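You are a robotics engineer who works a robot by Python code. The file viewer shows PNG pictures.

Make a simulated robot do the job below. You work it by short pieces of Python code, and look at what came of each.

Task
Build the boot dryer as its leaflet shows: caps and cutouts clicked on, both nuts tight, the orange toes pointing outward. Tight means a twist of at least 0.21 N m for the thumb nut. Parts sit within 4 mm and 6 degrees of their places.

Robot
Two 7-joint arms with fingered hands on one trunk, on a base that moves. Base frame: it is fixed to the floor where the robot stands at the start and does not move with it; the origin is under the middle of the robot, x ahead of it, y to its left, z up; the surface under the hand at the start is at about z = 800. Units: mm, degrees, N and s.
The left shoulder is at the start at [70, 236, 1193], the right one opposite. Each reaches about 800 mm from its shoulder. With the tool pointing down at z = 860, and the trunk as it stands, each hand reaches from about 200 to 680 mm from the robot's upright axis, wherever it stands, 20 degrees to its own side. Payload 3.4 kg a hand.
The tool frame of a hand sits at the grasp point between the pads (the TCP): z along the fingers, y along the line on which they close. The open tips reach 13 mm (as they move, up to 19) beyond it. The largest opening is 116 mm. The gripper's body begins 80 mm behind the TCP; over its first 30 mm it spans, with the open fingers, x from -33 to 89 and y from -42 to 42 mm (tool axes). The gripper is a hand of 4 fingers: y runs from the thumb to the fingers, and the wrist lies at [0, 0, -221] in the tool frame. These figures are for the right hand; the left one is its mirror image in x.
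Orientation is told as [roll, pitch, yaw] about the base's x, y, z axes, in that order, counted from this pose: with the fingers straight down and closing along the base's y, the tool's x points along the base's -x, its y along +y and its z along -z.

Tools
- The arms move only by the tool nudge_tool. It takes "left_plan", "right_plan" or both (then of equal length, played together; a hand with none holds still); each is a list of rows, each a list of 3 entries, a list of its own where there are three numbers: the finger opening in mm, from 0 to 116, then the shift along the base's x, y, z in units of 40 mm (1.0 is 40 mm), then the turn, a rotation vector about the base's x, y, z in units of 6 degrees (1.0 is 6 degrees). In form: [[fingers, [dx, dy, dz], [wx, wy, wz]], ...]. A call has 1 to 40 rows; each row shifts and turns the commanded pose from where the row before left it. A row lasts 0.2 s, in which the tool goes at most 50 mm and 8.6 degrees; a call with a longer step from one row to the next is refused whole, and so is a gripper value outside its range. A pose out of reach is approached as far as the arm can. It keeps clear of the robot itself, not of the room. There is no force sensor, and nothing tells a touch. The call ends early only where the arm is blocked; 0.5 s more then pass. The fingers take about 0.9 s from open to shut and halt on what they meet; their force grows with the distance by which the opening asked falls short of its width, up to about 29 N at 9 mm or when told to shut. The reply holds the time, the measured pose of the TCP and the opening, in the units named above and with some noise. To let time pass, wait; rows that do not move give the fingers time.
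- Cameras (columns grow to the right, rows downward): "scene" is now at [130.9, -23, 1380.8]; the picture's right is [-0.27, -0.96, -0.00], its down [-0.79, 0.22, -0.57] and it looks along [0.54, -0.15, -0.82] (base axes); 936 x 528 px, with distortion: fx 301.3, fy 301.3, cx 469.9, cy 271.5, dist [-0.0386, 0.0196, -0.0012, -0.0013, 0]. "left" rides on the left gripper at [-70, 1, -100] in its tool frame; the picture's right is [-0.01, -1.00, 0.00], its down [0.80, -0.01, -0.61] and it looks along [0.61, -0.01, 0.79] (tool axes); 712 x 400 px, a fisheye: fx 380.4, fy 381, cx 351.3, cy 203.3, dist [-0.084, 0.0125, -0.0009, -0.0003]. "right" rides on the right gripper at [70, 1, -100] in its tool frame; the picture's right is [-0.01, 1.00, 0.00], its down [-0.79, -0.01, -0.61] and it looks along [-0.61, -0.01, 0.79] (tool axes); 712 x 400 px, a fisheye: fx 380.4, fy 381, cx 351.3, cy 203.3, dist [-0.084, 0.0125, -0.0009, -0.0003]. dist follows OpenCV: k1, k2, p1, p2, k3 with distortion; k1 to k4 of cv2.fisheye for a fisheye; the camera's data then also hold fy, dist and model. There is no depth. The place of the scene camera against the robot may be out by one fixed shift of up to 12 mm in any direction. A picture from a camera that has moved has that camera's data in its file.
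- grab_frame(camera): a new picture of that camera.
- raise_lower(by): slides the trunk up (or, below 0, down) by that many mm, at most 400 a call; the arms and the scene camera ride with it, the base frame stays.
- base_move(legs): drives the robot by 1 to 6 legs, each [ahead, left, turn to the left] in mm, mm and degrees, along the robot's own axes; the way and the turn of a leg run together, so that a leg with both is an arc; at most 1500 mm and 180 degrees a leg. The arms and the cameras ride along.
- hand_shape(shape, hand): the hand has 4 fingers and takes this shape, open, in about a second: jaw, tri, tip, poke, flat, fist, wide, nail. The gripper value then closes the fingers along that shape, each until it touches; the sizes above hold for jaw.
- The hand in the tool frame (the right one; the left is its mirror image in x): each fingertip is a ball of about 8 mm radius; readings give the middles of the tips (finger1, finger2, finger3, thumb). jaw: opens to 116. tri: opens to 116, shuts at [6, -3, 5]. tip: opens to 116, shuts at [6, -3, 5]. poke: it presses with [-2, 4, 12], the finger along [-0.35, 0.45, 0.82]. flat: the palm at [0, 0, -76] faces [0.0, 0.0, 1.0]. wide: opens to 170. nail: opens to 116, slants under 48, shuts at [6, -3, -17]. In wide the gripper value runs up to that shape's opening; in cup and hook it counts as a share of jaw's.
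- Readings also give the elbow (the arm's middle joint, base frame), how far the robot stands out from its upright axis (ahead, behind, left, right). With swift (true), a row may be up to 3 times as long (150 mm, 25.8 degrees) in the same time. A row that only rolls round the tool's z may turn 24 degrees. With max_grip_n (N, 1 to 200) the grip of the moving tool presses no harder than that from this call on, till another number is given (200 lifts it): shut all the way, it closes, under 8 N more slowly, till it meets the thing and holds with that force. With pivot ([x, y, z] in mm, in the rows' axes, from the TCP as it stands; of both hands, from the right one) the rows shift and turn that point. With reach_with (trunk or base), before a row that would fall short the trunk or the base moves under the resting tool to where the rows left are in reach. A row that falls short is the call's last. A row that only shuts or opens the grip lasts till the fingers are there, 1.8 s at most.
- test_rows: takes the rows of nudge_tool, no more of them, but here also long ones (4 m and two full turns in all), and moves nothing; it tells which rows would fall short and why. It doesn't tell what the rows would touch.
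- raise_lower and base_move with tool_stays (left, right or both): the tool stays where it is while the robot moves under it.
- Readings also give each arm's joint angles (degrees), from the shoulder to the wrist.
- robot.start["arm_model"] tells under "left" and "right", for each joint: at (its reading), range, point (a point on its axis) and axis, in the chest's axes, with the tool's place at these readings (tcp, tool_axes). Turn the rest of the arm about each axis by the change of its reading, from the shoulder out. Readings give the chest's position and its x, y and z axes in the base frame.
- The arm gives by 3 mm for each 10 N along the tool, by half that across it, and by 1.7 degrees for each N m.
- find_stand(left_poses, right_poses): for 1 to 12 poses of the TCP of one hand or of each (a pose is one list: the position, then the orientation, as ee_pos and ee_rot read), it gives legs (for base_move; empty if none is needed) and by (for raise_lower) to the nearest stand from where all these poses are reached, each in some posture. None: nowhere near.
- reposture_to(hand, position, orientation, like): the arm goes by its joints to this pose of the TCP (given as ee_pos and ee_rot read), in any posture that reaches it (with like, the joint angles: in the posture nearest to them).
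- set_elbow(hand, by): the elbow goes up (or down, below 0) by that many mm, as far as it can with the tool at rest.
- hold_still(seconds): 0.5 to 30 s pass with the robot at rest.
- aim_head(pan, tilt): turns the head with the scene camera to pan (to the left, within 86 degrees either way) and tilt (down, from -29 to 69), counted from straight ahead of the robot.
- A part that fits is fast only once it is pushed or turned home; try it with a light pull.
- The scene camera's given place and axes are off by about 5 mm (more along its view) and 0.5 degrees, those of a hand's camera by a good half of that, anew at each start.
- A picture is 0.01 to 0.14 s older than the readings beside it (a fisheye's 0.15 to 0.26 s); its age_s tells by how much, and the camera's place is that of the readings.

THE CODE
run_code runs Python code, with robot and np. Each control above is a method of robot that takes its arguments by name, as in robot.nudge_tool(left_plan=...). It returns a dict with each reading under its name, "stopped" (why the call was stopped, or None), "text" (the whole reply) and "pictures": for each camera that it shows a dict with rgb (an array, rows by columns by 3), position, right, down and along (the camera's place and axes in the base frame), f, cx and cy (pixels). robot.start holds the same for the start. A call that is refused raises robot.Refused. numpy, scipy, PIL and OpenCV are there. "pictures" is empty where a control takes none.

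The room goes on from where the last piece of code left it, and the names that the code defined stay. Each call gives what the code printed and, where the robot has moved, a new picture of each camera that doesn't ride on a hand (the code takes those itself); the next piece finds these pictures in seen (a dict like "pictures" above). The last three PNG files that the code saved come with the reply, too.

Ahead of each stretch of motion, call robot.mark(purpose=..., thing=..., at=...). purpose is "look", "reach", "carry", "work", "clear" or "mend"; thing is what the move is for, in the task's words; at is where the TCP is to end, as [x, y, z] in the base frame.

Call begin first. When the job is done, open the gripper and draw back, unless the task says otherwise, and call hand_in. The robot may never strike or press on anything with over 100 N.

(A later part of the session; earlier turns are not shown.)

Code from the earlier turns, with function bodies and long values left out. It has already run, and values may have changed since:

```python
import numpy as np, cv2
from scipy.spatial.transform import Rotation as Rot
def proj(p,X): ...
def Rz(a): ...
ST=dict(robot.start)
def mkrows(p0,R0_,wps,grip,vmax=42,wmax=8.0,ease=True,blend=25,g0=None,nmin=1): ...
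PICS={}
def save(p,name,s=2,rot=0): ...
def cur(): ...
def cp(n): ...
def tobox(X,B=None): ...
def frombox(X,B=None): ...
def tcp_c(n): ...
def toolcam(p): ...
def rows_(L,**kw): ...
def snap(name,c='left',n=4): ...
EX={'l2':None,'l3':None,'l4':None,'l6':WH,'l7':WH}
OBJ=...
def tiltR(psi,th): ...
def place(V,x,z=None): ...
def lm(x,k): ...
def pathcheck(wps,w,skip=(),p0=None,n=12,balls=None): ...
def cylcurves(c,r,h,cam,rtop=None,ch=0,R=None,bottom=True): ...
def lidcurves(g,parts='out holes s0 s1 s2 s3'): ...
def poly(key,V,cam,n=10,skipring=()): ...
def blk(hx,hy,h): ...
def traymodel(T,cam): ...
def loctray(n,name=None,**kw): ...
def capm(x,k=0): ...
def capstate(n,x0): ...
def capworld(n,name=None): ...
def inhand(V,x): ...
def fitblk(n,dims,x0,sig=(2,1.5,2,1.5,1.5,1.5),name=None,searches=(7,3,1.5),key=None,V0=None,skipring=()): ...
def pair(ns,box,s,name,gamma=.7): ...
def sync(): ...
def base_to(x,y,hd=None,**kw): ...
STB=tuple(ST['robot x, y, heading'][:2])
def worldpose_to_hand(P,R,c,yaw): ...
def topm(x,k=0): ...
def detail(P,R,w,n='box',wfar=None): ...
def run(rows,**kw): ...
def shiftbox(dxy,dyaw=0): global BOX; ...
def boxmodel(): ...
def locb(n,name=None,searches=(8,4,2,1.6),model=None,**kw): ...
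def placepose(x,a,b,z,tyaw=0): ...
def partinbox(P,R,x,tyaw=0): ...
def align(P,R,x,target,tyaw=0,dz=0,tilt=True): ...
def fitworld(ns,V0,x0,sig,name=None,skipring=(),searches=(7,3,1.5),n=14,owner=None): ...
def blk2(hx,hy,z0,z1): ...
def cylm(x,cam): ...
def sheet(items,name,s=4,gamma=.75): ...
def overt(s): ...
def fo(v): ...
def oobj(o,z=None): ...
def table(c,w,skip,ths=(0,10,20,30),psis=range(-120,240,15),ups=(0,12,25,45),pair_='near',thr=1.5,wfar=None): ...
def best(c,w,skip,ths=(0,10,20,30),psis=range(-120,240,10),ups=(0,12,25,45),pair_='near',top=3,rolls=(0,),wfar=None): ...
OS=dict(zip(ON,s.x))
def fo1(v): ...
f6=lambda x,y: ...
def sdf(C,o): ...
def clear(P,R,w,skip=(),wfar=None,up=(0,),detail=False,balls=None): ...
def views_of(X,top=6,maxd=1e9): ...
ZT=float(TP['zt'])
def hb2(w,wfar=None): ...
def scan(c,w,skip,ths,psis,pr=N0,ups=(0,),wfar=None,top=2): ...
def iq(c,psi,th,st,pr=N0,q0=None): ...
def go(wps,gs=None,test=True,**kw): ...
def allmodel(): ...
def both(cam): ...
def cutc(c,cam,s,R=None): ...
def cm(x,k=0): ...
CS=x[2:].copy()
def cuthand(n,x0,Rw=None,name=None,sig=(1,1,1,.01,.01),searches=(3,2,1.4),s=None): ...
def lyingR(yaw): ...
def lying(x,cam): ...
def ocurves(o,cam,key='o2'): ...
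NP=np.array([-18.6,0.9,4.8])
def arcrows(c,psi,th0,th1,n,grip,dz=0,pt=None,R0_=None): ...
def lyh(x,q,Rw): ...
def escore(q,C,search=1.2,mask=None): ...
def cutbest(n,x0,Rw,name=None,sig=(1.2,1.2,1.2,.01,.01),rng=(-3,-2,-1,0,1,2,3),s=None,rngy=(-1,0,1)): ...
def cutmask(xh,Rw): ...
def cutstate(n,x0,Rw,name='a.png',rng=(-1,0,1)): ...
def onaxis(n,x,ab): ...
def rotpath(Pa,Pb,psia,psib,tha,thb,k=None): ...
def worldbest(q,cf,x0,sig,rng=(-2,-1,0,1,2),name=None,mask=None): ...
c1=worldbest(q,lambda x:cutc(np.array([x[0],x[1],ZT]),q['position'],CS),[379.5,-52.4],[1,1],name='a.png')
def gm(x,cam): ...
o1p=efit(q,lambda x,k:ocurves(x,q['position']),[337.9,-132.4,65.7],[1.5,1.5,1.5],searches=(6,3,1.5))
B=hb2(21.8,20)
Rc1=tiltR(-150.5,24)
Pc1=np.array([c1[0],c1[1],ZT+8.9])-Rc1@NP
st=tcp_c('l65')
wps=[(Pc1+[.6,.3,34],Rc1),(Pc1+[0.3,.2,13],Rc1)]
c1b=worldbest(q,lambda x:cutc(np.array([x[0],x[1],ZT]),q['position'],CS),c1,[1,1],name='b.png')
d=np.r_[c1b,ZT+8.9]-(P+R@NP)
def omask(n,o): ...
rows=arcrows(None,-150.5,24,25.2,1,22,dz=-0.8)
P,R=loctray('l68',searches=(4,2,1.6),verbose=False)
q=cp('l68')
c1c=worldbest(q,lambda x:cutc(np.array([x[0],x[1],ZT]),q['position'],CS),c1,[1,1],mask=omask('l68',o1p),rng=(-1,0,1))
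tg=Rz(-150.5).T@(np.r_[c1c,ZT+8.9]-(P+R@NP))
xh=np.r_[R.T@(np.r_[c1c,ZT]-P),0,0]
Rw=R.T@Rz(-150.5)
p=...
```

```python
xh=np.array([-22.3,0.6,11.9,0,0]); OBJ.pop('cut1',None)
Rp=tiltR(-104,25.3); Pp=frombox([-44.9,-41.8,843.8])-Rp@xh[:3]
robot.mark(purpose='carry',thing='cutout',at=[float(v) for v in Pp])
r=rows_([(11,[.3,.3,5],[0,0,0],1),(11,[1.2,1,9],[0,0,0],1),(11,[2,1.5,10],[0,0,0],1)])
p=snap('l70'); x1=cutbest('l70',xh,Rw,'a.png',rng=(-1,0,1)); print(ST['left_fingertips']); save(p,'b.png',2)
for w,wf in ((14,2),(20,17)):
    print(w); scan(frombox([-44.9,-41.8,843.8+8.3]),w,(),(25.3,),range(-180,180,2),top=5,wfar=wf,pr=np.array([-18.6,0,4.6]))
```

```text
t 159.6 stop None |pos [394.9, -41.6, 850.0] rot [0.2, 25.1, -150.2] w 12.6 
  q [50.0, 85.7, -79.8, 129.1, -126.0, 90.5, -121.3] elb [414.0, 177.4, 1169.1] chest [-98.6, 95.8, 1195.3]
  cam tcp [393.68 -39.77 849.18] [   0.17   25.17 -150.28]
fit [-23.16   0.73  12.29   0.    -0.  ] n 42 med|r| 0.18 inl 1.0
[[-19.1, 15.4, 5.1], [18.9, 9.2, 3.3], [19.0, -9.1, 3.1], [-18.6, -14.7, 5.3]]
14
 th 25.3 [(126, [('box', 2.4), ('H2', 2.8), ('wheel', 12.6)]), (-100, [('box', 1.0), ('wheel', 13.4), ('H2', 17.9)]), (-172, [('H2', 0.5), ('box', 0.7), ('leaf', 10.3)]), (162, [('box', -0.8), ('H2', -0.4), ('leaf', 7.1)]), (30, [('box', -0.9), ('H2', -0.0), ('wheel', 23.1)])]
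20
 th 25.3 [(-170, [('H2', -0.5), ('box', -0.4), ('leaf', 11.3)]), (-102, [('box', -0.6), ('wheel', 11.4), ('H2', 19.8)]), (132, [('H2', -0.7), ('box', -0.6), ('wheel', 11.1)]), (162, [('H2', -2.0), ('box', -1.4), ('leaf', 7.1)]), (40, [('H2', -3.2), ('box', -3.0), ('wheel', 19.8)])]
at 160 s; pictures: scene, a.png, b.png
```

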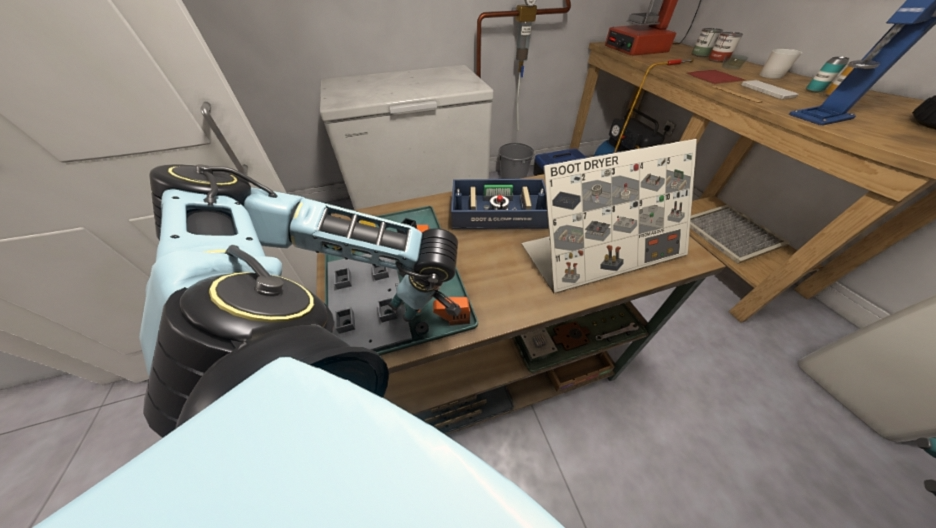

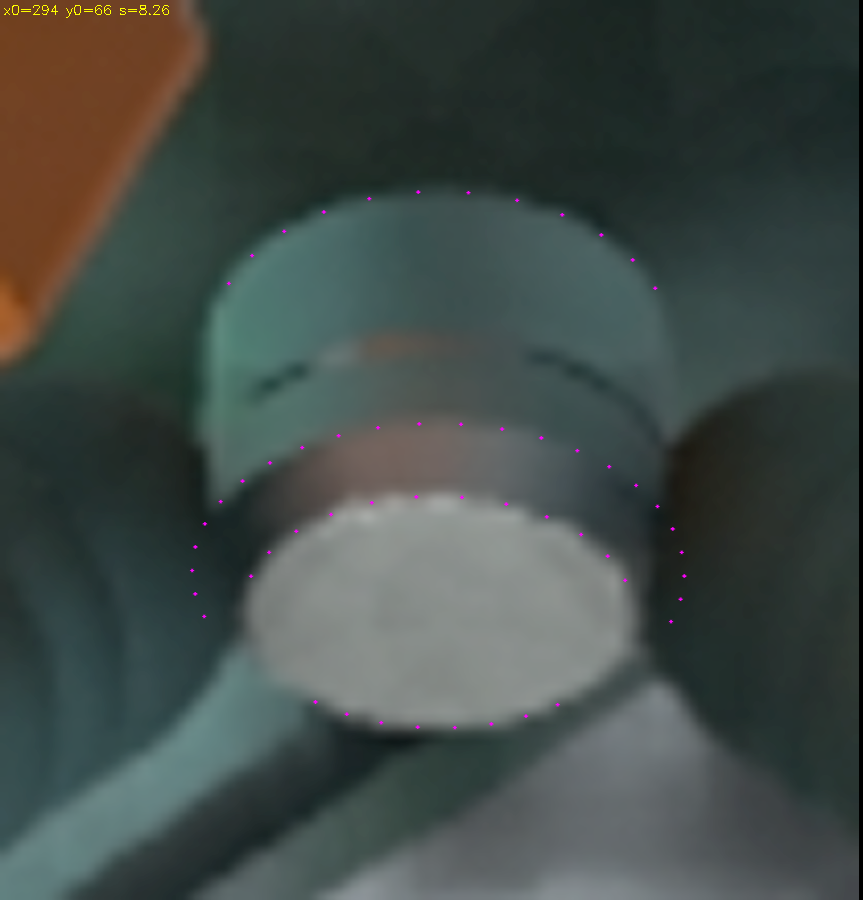

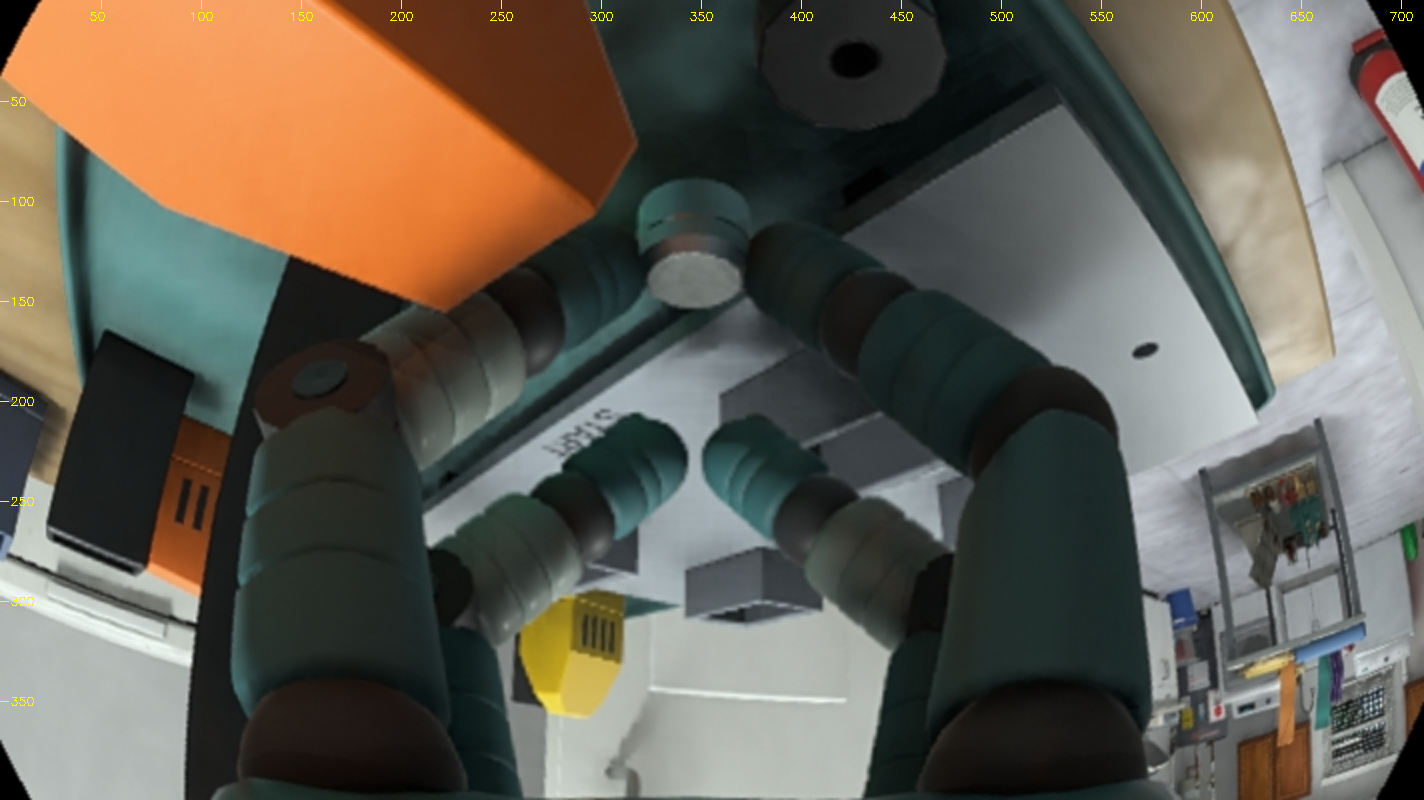

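```python
xh=np.array([-23.0,0.73,12.5,0,0])
P0,R0_=cur(); wps=[(P0+[10,14,45],None),(np.array([445,10,975]),tiltR(-140,25.2)),(np.array([525,0,1010]),tiltR(-112,25.2))]
B=np.vstack([hb2(14,2),[[*(xh[:3]+[0,0,-6]),10]]])
print(pathcheck(wps,14,balls=B), pathcheck([(np.array([605,-281,1010]),None)],14,p0=wps[-1],balls=B,n=30))
r=go(wps,vmax=32)
if r is not None and not r['stopped']:
    base_to(*STB); p=snap('l71'); save(p,'a.png',2); print(ST['left_fingertips'],ST['left_elbow'])
```

```text
([('o1', 5.5), ('lid', 10.6), ('nut1', 16.6)], array([395., -39., 853.])) ([('t2', 30.5), ('t1', 57.7), ('s1', 127.8)], array([ 544.,  -68., 1010.]))
t 162.2 stop None |pos [528.5, -2.8, 1009.7] rot [-0.1, 25.6, -112.3] w 12.1 
  q [64.0, 93.7, -62.0, 103.5, -102.6, 112.8, -126.0] elb [408.1, 201.3, 1200.6] chest [-99.5, 97.1, 1193.3]
  rows 10 cam tcp [ 527.13   -0.29 1011.49] [  -0.11   25.62 -112.18]
  err [ 2.13 -0.29  1.49] q [64.0, 93.7, -62.0, 103.5, -102.6, 112.8, -126.0] elbow [408.1, 201.3, 1200.6]
base [-17.4, -184.4, -68.9] None chest [-19.6, -185.1, 1192.4] tcp [ 606.1 -285.4 1009.6]
[[-19.3, 14.6, 3.6], [19.0, 10.9, 2.8], [19.0, -9.1, 3.1], [-19.0, -14.1, 4.8]] [487.3, -80.3, 1202.0]
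at 165 s; pictures: scene, a.png
```

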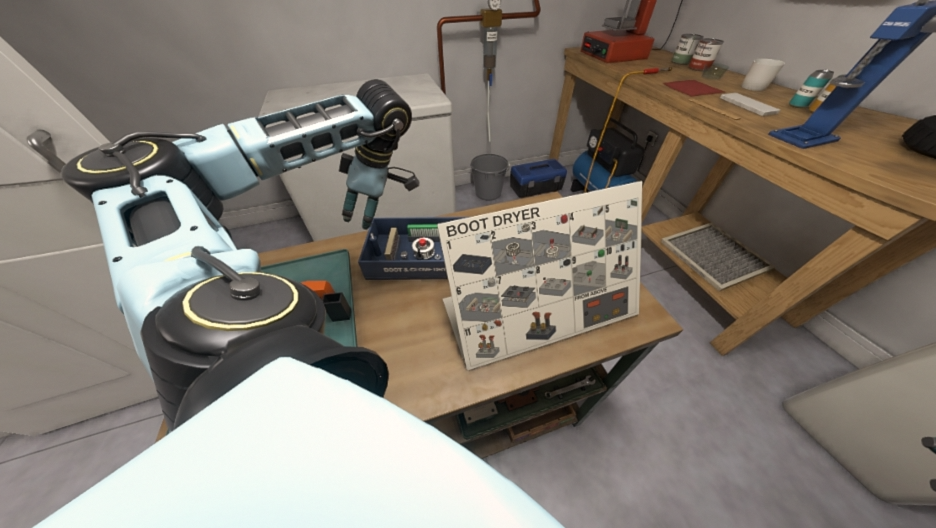

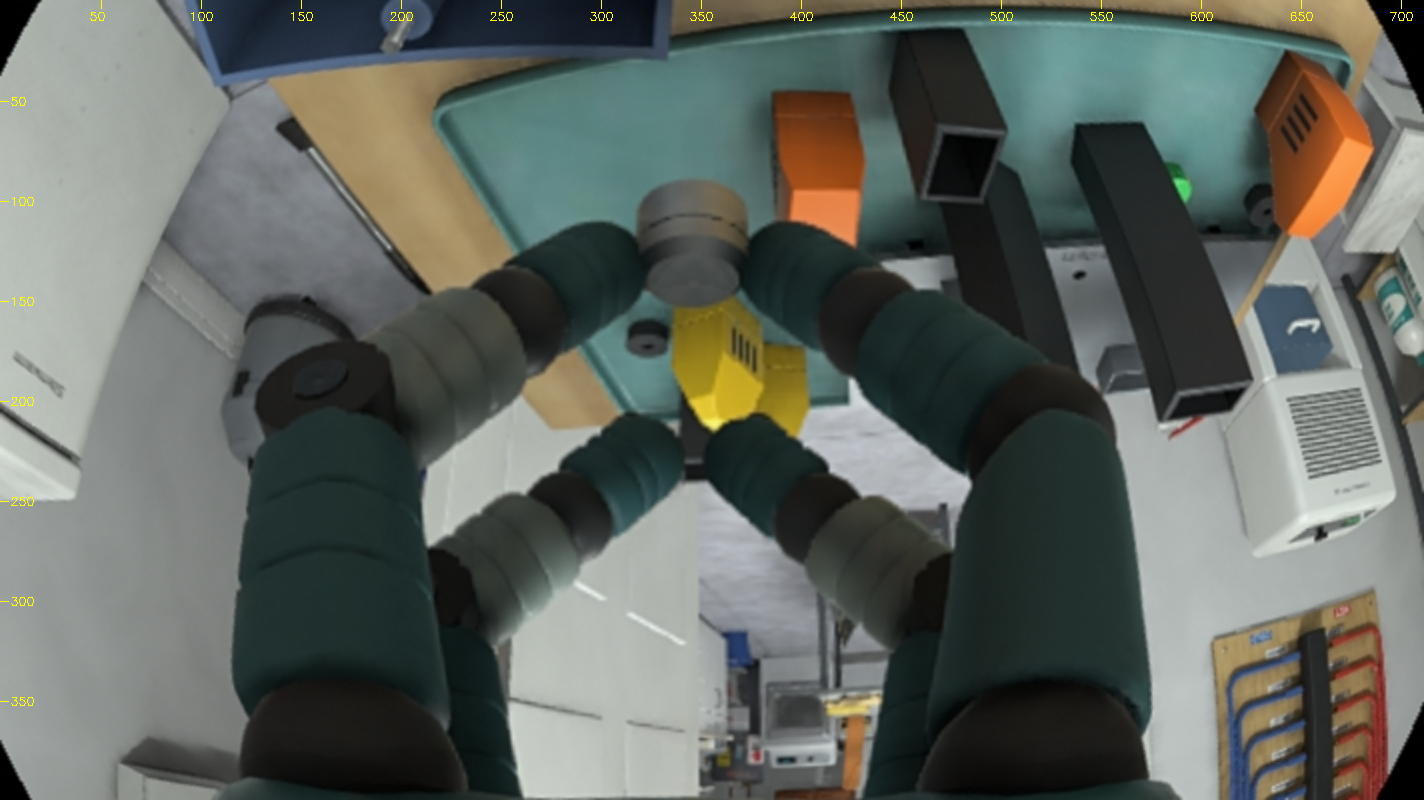

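```python
def det2(P,R,B,names=('box','H2','H1','wheel','leaf')):
    C=B[:,:3]@R.T+P; out=[]
    for n in names:
        for o in OBJ[n]:
            d=sdf(C,o)-B[:,3]; i=d.argmin(); out.append((round(float(d[i]),1),n,tobox([o[0],o[1],o[6]]).round().astype(int).tolist(),B[i,:3].round().astype(int).tolist()))
    return sorted(out)[:3]
def hb3(w,wf):
    B=hb2(w,wf); 
    # squeezed fingers: far tips drawn back a little
    B[40:80,2]-=np.clip((B[40:80,2]+43)/48,0,1)*1.8; return B
for psi in (-108,-104,-100,-96,-92):
    R=tiltR(psi,25.3); print(psi)
    for dz,w,wf in ((0,14,2),(8,14,2),(16,14,2),(26,14,2),(0,20,16)):
        P=frombox([-44.9,-41.8,844.2+dz])-R@xh[:3]; print('   ',dz,w,det2(P,R,hb3(w,wf))[:2])
```

```text
-108
    0 14 [(-1.8, 'box', [-58, 0, 887], [19, -9, 5]), (-0.2, 'box', [-82, 0, 870], [-19, -30, -21])]
    8 14 [(-1.8, 'box', [-58, 0, 887], [19, -9, 5]), (3.6, 'box', [-82, 0, 870], [-19, -25, -11])]
    16 14 [(-1.8, 'box', [-58, 0, 887], [19, -9, 5]), (7.7, 'box', [-82, 0, 870], [-19, -21, -5])]
    26 14 [(2.1, 'box', [-58, 0, 887], [19, -9, 5]), (12.9, 'box', [-82, 0, 870], [-19, -16, 3])]
    0 20 [(-1.8, 'box', [-82, 0, 870], [-19, -30, -17]), (2.2, 'box', [-58, 0, 860], [19, -16, 5])]
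-104
    0 14 [(0.0, 'box', [-58, 0, 887], [19, -9, 5]), (0.6, 'box', [-82, 0, 870], [-19, -30, -21])]
    8 14 [(0.0, 'box', [-58, 0, 887], [19, -9, 5]), (4.3, 'box', [-82, 0, 870], [-19, -25, -11])]
    16 14 [(0.0, 'box', [-58, 0, 887], [19, -9, 5]), (8.2, 'box', [-82, 0, 870], [-19, -21, -5])]
    26 14 [(3.3, 'box', [-58, 0, 887], [19, -9, 5]), (13.1, 'box', [-82, 0, 870], [-19, -16, 3])]
    0 20 [(-0.8, 'box', [-82, 0, 870], [-19, -30, -17]), (3.7, 'box', [-58, 0, 860], [19, -16, 5])]
-100
    0 14 [(1.6, 'box', [-82, 0, 870], [-19, -30, -21]), (1.7, 'box', [-58, 0, 887], [19, 9, 3])]
    8 14 [(1.7, 'box', [-58, 0, 887], [19, 9, 3]), (5.1, 'box', [-82, 0, 870], [-19, -26, -13])]
    16 14 [(1.7, 'box', [-58, 0, 887], [19, 9, 3]), (8.8, 'box', [-82, 0, 870], [-19, -21, -5])]
    26 14 [(4.9, 'box', [-58, 0, 887], [19, -9, 5]), (13.4, 'box', [-82, 0, 870], [-19, -16, 3])]
    0 20 [(-0.8, 'box', [-82, 0, 870], [19, -18, 1]), (4.8, 'box', [-45, -42, 844], [-19, 18, 5])]
-96
    0 14 [(-0.1, 'box', [-58, 0, 887], [19, 9, 3]), (2.8, 'box', [-82, 0, 870], [-19, -30, -21])]
    8 14 [(-0.1, 'box', [-58, 0, 887], [19, 9, 3]), (6.0, 'box', [-82, 0, 870], [-19, -25, -11])]
    16 14 [(-0.1, 'box', [-58, 0, 887], [19, 9, 3]), (9.5, 'box', [-82, 0, 870], [-19, -21, -5])]
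    26 14 [(4.4, 'box', [-58, 0, 887], [19, 9, 3]), (13.8, 'box', [-82, 0, 870], [-19, -15, 5])]
    0 20 [(-2.4, 'box', [-82, 0, 870], [19, -18, 1]), (4.5, 'box', [-58, 0, 887], [19, 16, 3])]
-92
    0 14 [(-1.5, 'box', [-58, 0, 887], [19, 9, 3]), (1.4, 'box', [-82, 0, 870], [19, -13, -1])]
    8 14 [(-1.5, 'box', [-58, 0, 887], [19, 9, 3]), (5.2, 'box', [-82, 0, 870], [19, -9, 5])]
    16 14 [(-1.5, 'box', [-58, 0, 887], [19, 9, 3]), (10.2, 'box', [-82, 0, 870], [-19, -21, -5])]
    26 14 [(3.5, 'box', [-58, 0, 887], [19, 9, 3]), (14.2, 'box', [-82, 0, 870], [-19, -15, 5])]
    0 20 [(-3.8, 'box', [-82, 0, 870], [19, -17, 3]), (2.0, 'box', [-58, 0, 887], [19, 16, 3])]
at 165 s; pictures: none, as the robot has not moved
```

```python
Rp=tiltR(-100,25.3); u=np.array([np.cos(np.radians(-100)),np.sin(np.radians(-100)),0])
Pf=frombox([-44.9,-41.8,844.2])-Rp@xh[:3]; P0,R0_=cur()
wps=[(Pf+[8,10,85],Rp),(Pf+u*6+[2,0,50],Rp),(Pf+u*6+[2,0,22],Rp)]
B=np.vstack([hb3(14,2),[[*(xh[:3]+Rp.T@[0,0,6]),10]]]); print(pathcheck(wps,14,balls=B))
rows=mkrows(P0,R0_,wps+[(Pf,None)],11,vmax=30); print(robot.test_rows(left_plan=rows)['text'])
r=go(wps,vmax=28)
if r is not None:
    Rw=Rp.T@Rz(-100); x1=cutstate('l72',xh,Rw,'b.png'); save(PICS['l72'],'a.png',2); x2=cuthand('l72',x1,Rw,None,sig=(.7,.7,.7,3,3),searches=(1.6,1.3))
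```

```text
([('box', 6.0), ('H2', 19.6), ('wheel', 28.6)], array([ 582., -427.,  887.]))
every row is in reach
left fingertips at the last pose, as now bent (base frame): [[593.0, -439.0, 854.0], [593.0, -404.0, 871.0], [575.0, -401.0, 871.0], [564.0, -433.0, 853.0]]
t 167.1 stop None |pos [583.5, -426.6, 887.6] rot [0.1, 25.5, -99.9] w 11.9 
  q [62.8, 58.9, -68.3, 71.2, -111.5, 107.5, -111.1] elb [484.5, -226.3, 1129.7] chest [-20.1, -184.6, 1194.7]
  rows 9 cam tcp [ 583.07 -425.84  887.53] [  0.07  25.49 -99.99]
  err [1.15 0.83 0.2 ] q [62.8, 58.9, -68.3, 71.2, -111.5, 107.5, -111.1] elbow [484.5, -226.3, 1129.7]
  tcp in box [-45.87 -32.25 889.55] [ -0.07  25.55 -99.94]
fit [-23.09   0.64  12.33   0.    -0.  ] n 39 med|r| 0.27 inl 0.82
bottom in box [-40.69 -46.88 868.47]  at the old depth [-23.02   0.64  12.5 ] [-40.73 -46.75 868.34] [[-19.3, 14.6, 3.6], [19.0, 10.9, 2.8], [19.0, -9.1, 3.1], [-19.0, -14.1, 4.8]] 11.9
fit [-23.04   1.19  12.44   2.52  -0.29] n 40 med|r| 0.27 inl 0.88
at 167 s; pictures: scene, b.png, a.png
```

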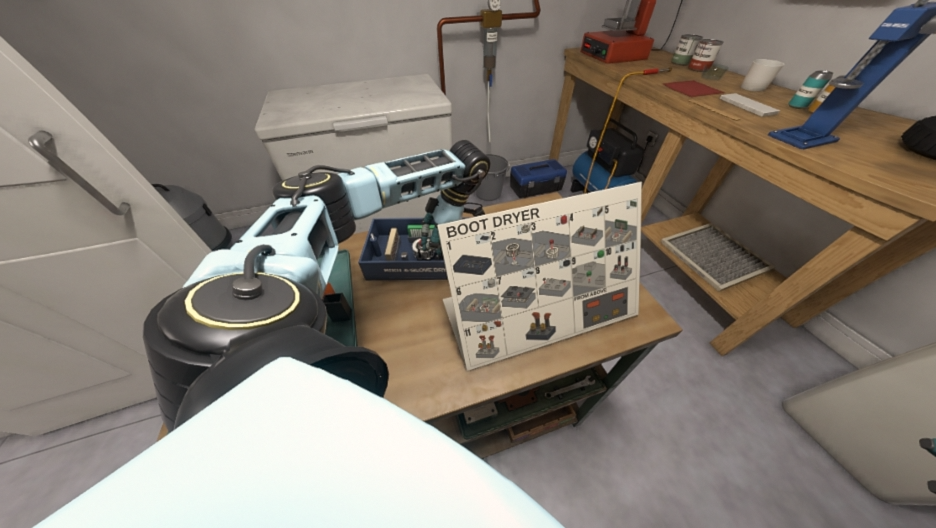

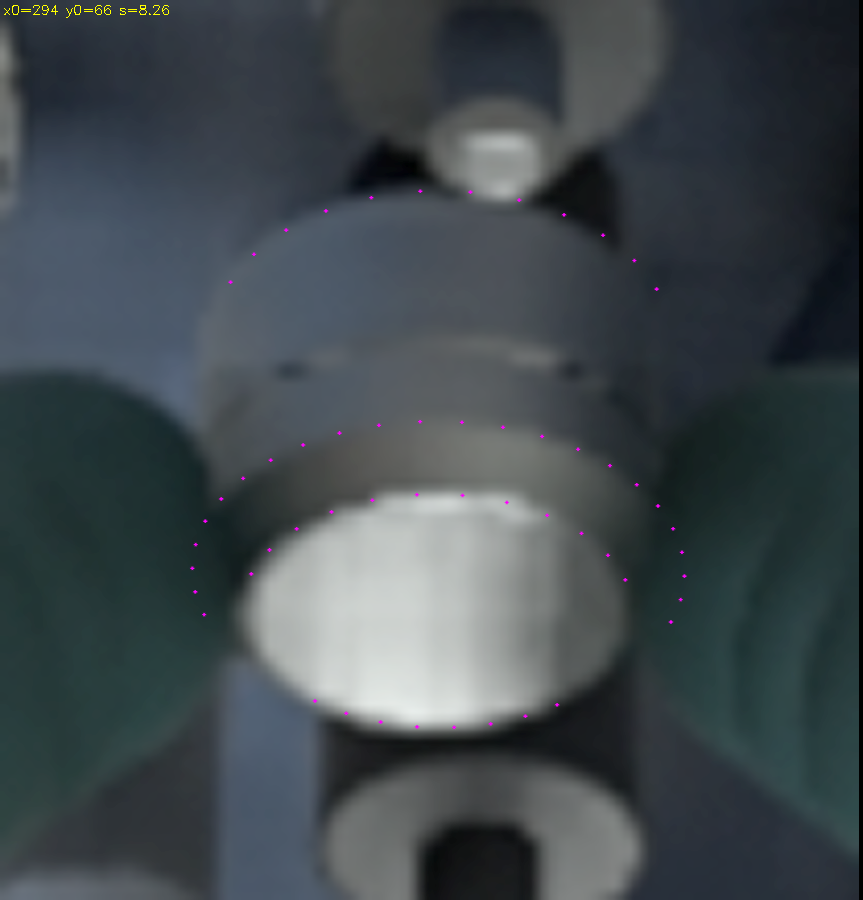

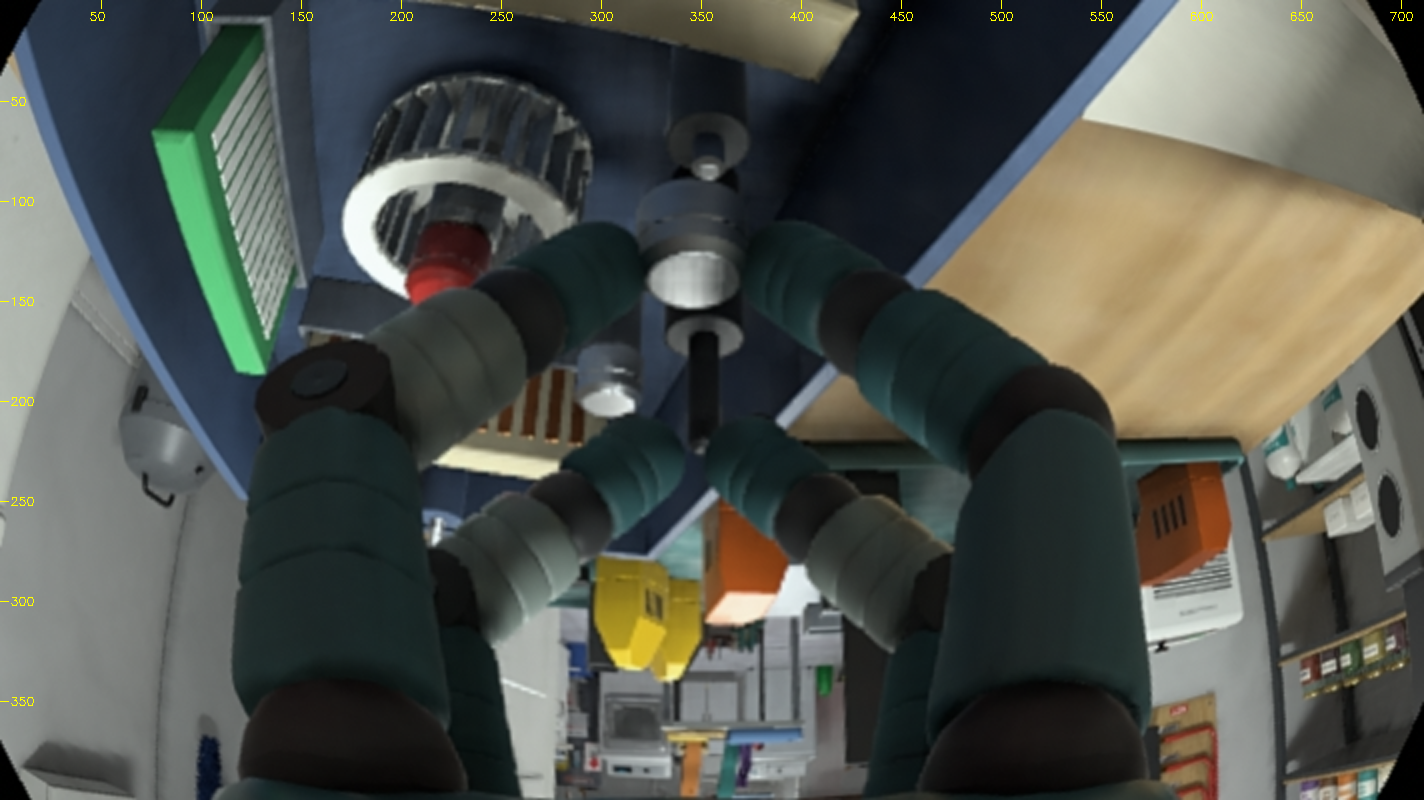

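```python
xh=np.array([-23.0,0.9,12.4,0,0]); P,R=tcp_c('l72'); cb=P+R@xh[:3]; d=frombox([-44.9,-41.8,853.5])-cb; print(d)
r=rows_([(11,d*[.4,.4,.4],[0,0,0],1),(11,d*[.4,.4,.4],[0,0,0],1),(11,d*.2,[0,0,0],1)])
x1=cutstate('l73',xh,Rw,'b.png'); save(PICS['l73'],'a.png',2)
```

```text
[ -1.71   6.38 -14.94]
t 168.3 stop None |pos [580.7, -421.2, 873.8] rot [0.2, 25.4, -99.9] w 11.9 
  q [60.7, 59.9, -68.6, 72.7, -111.2, 105.4, -110.2] elb [484.2, -219.1, 1124.7] chest [-20.2, -184.5, 1194.7]
  cam tcp [ 579.83 -419.5   874.89] [  0.2   25.37 -99.91]
  tcp in box [-51.41 -27.02 873.24] [  0.05  25.35 -99.9 ]
fit [-22.07   1.42  14.76  -0.    -0.  ] n 18 med|r| 0.18 inl 0.89
bottom in box [-46.   -39.61 850.45]  at the old depth [-23.07   1.39  12.4 ] [-45.46 -41.44 852.16] [[-18.5, 16.0, 4.9], [19.0, 10.9, 2.8], [19.0, -9.1, 3.1], [-19.0, -14.1, 4.8]] 11.9
at 168 s; pictures: scene, b.png, a.png
```

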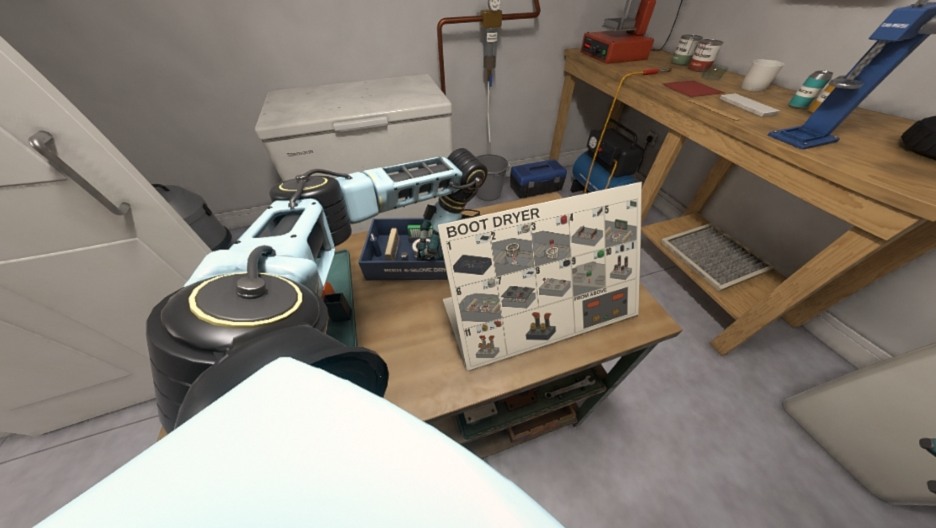

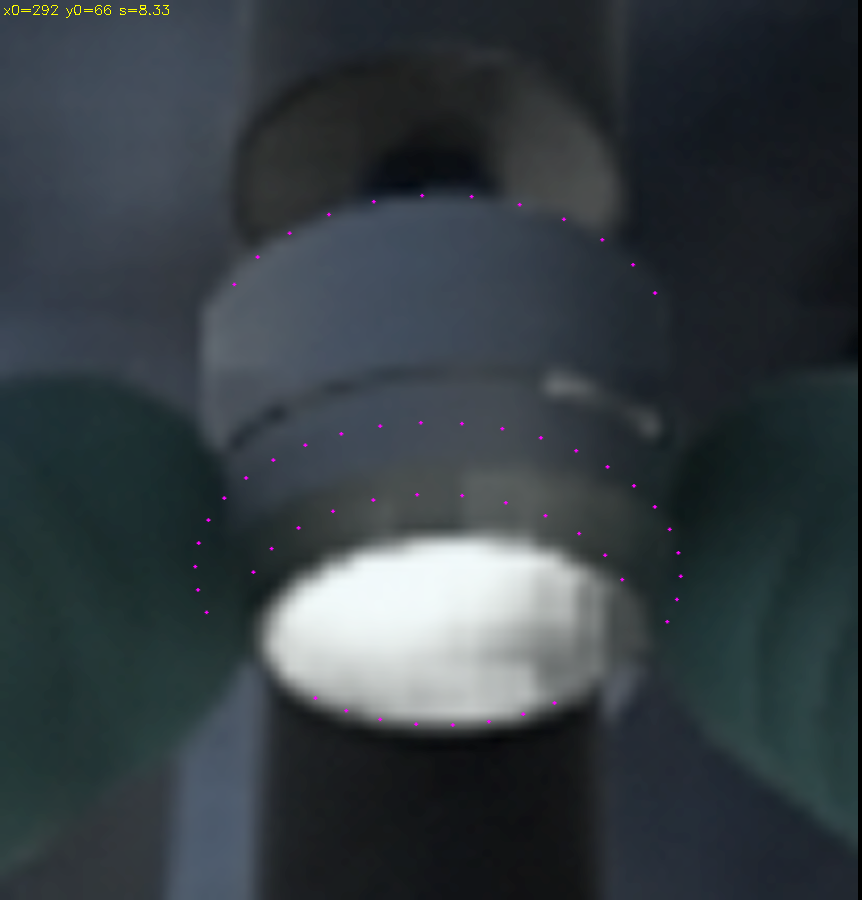

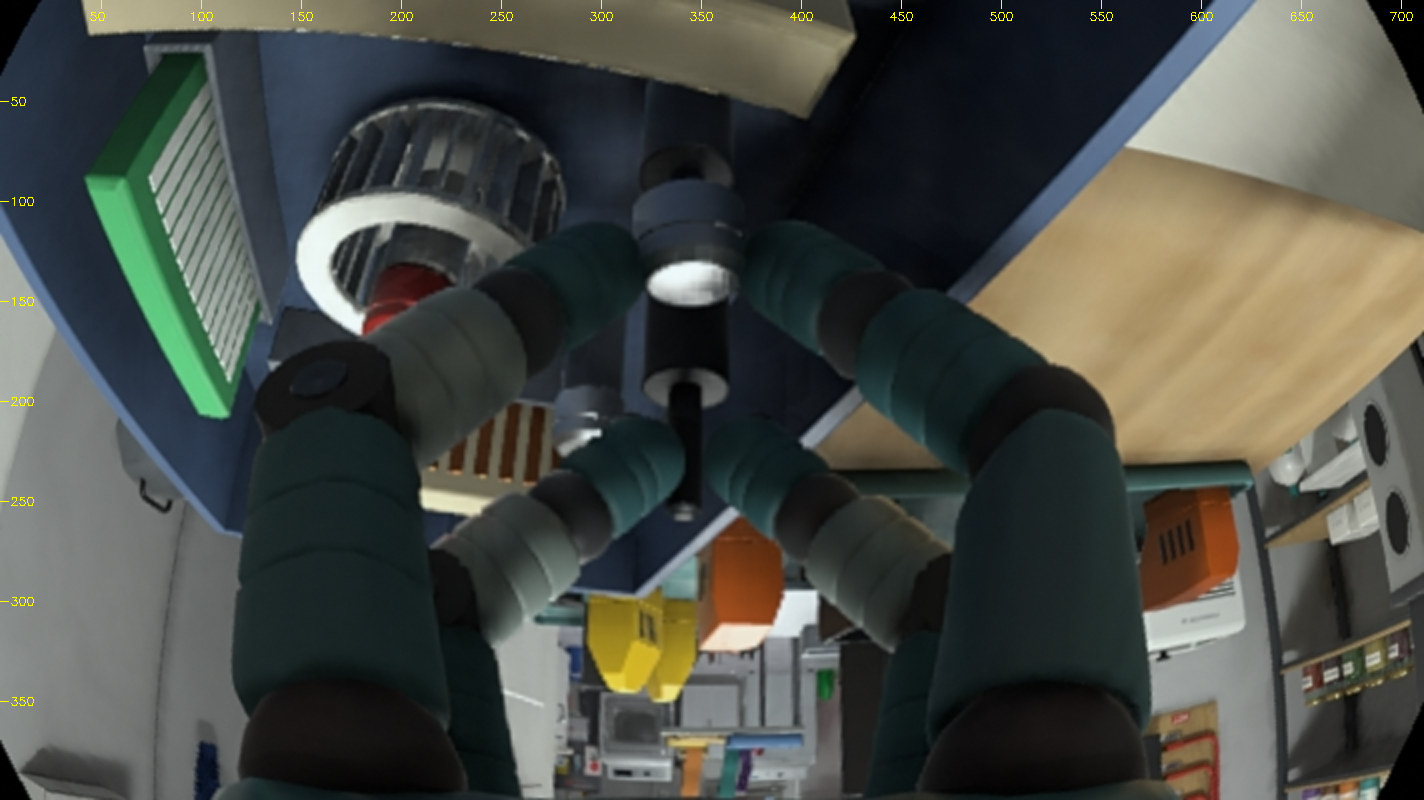

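```python
def cuttilt(n,x0,Rw,name=None,tilts=range(-20,21,4),sig=(.7,.7,.7,3,3)):
    q=toolcam(PICS[n]); out=[]
    for ty in tilts:
        Rt=Rw@Rot.from_rotvec([0,ty,0],degrees=True).as_matrix()
        pv=x0[:3]+Rw[:,2]*8.3
        for dx in (-1,-.5,0,.5,1):
            for dy in (-.6,0,.6):
                c=pv+[dx,dy,0]-Rt[:,2]*8.3; out.append((escore(q,cutc(c,q['position'],CS,R=Rt),1.6),ty,tuple(c)))
    out.sort(reverse=True); print(out[0]); return cuthand(n,np.r_[out[0][2],0,out[0][1]],Rw,name,sig=sig,searches=(2,1.5,1.3))
x3=cuttilt('l73',xh,Rw,'a.png'); P,R=tcp_c('l73'); print('bottom in box',tobox(P+R@x3[:3]))
sheet([('l72',(325,45,385,100)),('l46',(320,60,380,115))],'b.png',s=15,gamma=.6)
for n,ab,uv in (('l72',(-44.9,-41.8),(354.2,83)),('l46',(-44.9,41.8),(350.3,101))):
    q=cp(n); print(n,[(z,proj(q,frombox([*ab,z]))[0].round(1).tolist()) for z in (843.8,850,852,854,856)])
```

```text
(np.float64(16.194557193156772), -8, (np.float64(-24.0098191232708), np.float64(1.5), np.float64(11.833315937172182)))
fit [-24.49   1.38  10.9    1.96  -9.32] n 32 med|r| 0.19 inl 0.91
bottom in box [-44.9  -43.29 852.9 ]
b.png [   0  900 1800]
l72 [(843.8, [354.6, 70.2]), (850, [354.6, 81.5]), (852, [354.6, 85.3]), (854, [354.6, 89.2]), (856, [354.6, 93.1])]
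l46 [(843.8, [349.0, 88.5]), (850, [348.9, 97.5]), (852, [348.8, 100.5]), (854, [348.8, 103.7]), (856, [348.8, 106.9])]
at 168 s; pictures: a.png, b.png
```

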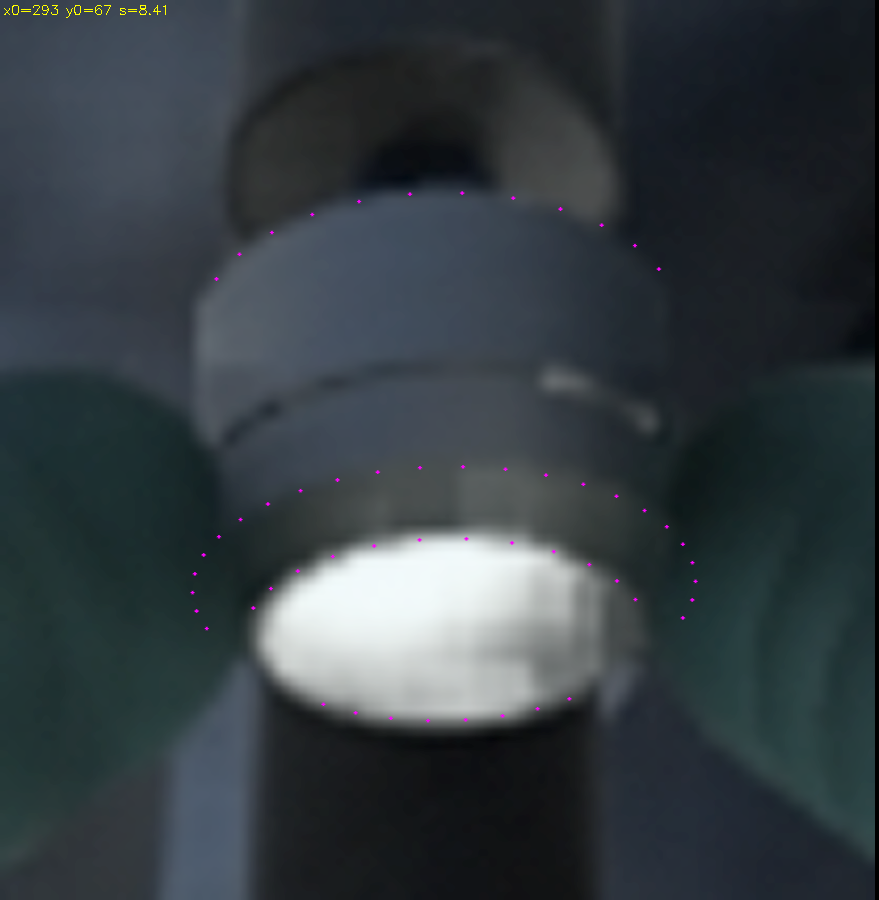

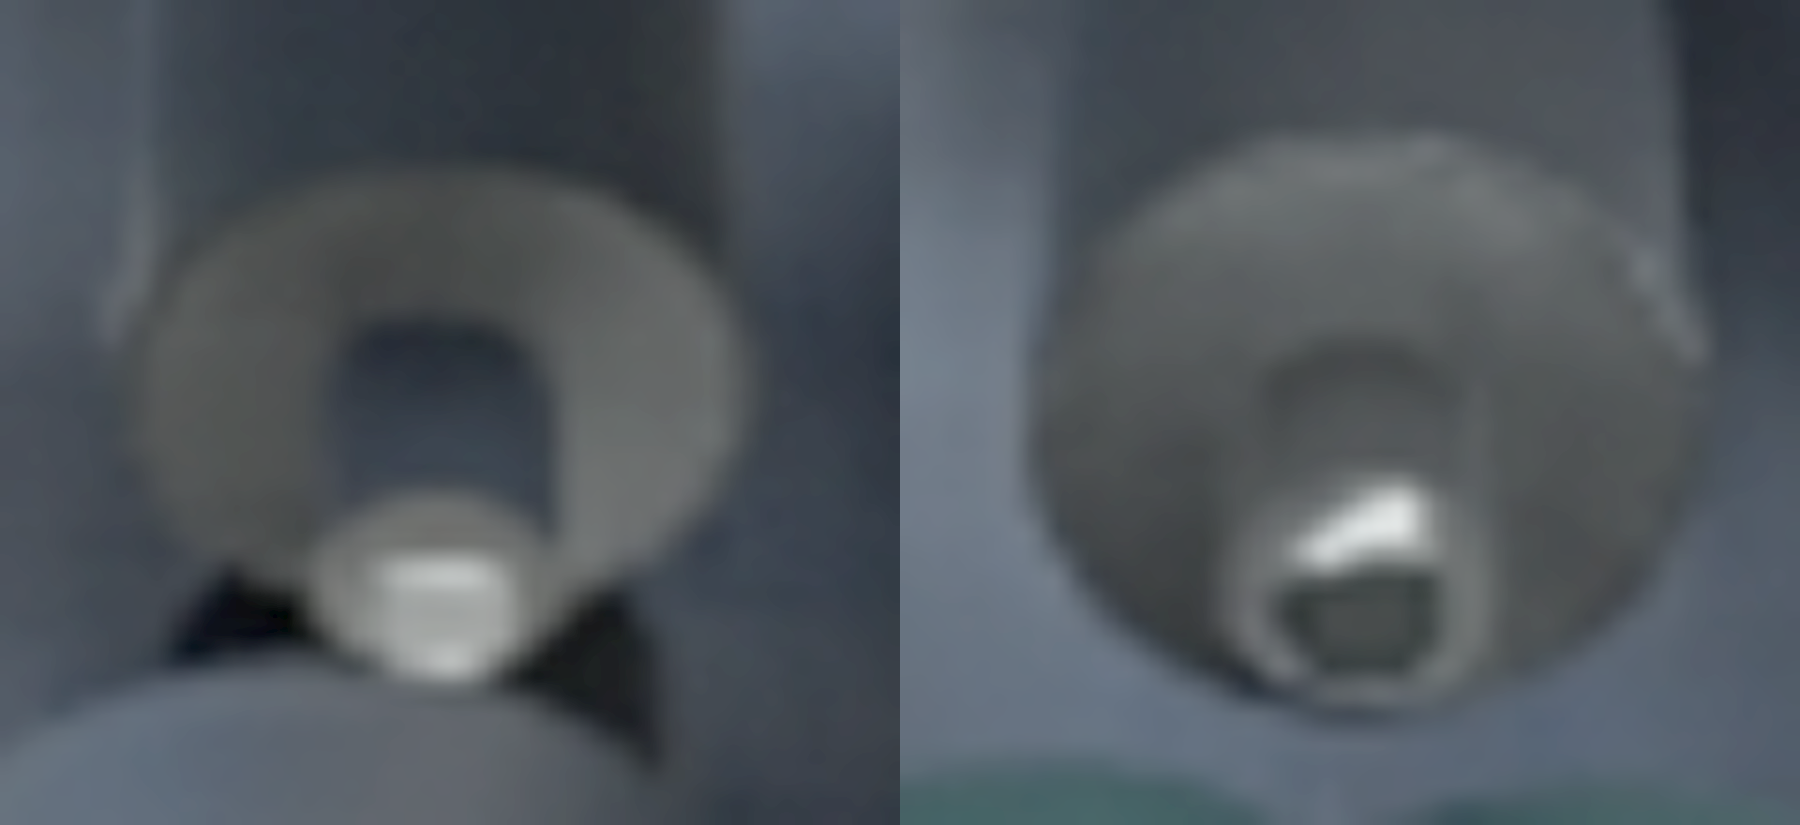

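```python
r=rows_([(11,[0.15,-0.1,-2.5],[0,0,0],2)])
p=snap('l74'); EX['l74']=cutmask(xh,Rw); P,R=locb('l74',verbose=False)
x3=cuttilt('l74',xh,Rw,'a.png'); print('bottom in box',tobox(P+R@x3[:3]),ST['left_fingertips'])
```

```text
t 169.4 stop None |pos [581.0, -420.6, 871.3] rot [0.2, 25.4, -99.9] w 11.8 
  q [60.5, 59.8, -68.7, 72.5, -111.2, 105.0, -110.2] elb [484.3, -222.4, 1123.2] chest [-20.0, -184.7, 1194.7]
  cam tcp [ 580.78 -418.56  869.95] [  0.26  25.34 -99.88]
  tcp in box [-51.08 -27.32 870.26] [  0.09  25.33 -99.89]
(np.float64(15.34016881533304), -8, (np.float64(-24.0098191232708), np.float64(1.5), np.float64(11.833315937172182)))
fit [-24.75   1.37  10.91   1.58  -9.96] n 36 med|r| 0.23 inl 0.92
bottom in box [-44.5  -43.81 849.82] [[-18.5, 16.0, 4.9], [19.0, 10.9, 2.8], [19.0, -9.1, 3.1], [-19.0, -14.1, 4.8]]
at 169 s; pictures: scene, a.png
```

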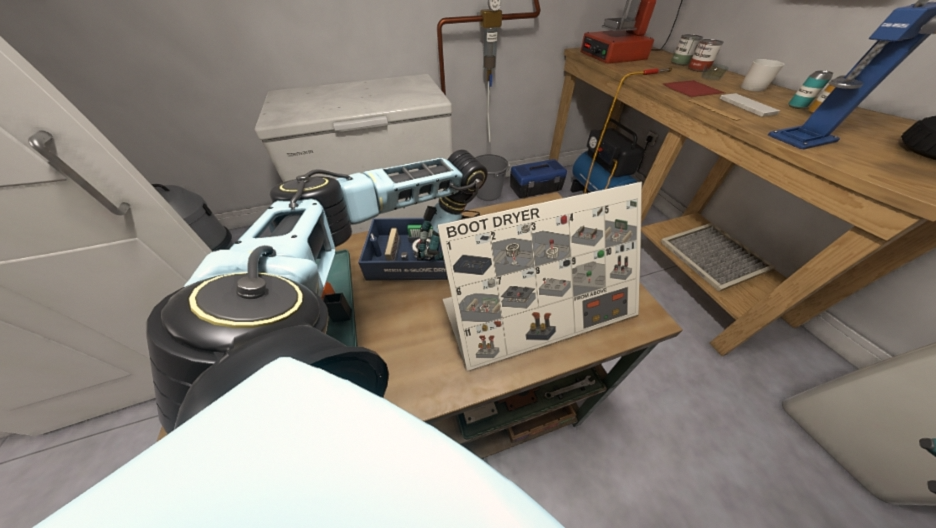

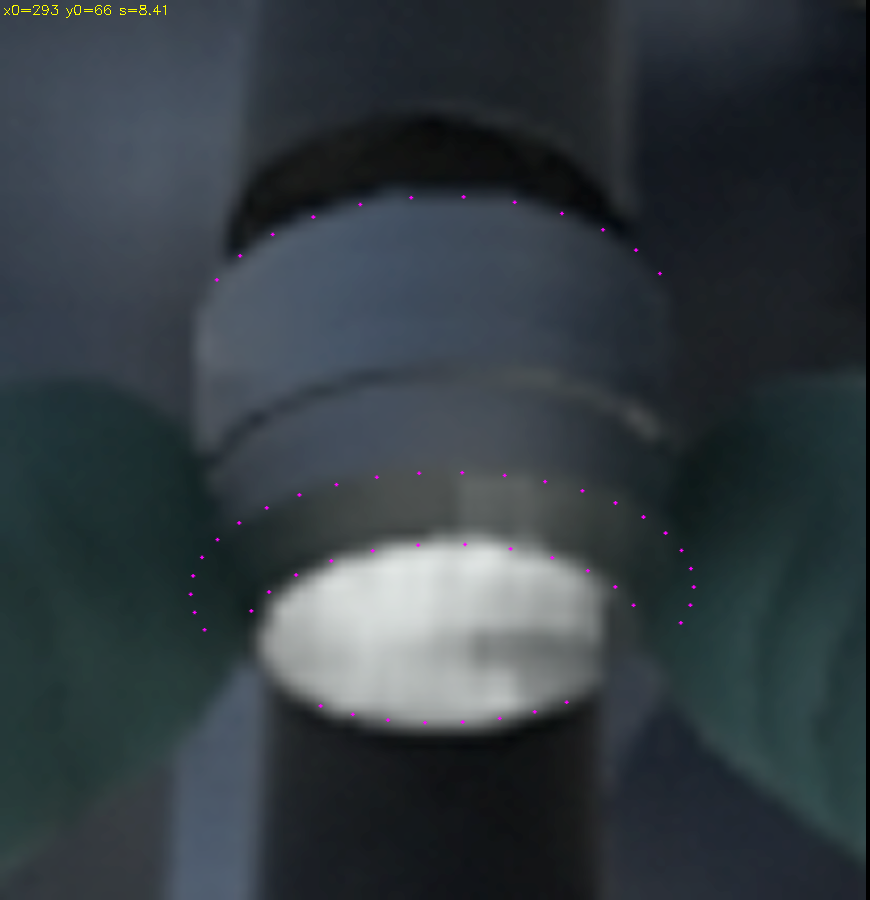

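```python
r=rows_([(11,u*0.9+[0,0,-1.5],[0,0,0],1),(11,[0,0,-2],[0,0,0],2)])
p=snap('l75'); EX['l75']=cutmask(xh,Rw); P,R=locb('l75',verbose=False)
x3=cuttilt('l75',xh,Rw,'a.png'); print('bottom in box',tobox(P+R@x3[:3]),'on axis',onaxis('l75',x3,(-44.9,-41.8)),ST['left_fingertips'])
```

```text
t 170.7 stop None |pos [580.4, -420.9, 868.2] rot [0.2, 25.3, -99.9] w 11.4 
  q [60.3, 59.4, -68.8, 72.2, -111.3, 104.7, -110.0] elb [487.1, -220.2, 1124.3] chest [-20.0, -184.6, 1194.7]
  cam tcp [ 578.98 -420.14  867.83] [  0.31  25.27 -99.83]
  tcp in box [-51.52 -28.06 867.19] [  0.13  25.26 -99.84]
(np.float64(14.645443373368327), -8, (np.float64(-24.0098191232708), np.float64(1.5), np.float64(11.833315937172182)))
fit [-23.75   1.94  11.21  -0.32  -5.36] n 35 med|r| 0.26 inl 0.8
bottom in box [-44.67 -43.42 846.91] on axis [-45.11 -41.86 845.46] [[-18.5, 16.0, 4.9], [18.3, 7.6, 1.2], [18.5, -7.8, 1.8], [-19.2, -13.1, 5.2]]
at 171 s; pictures: scene, a.png
```

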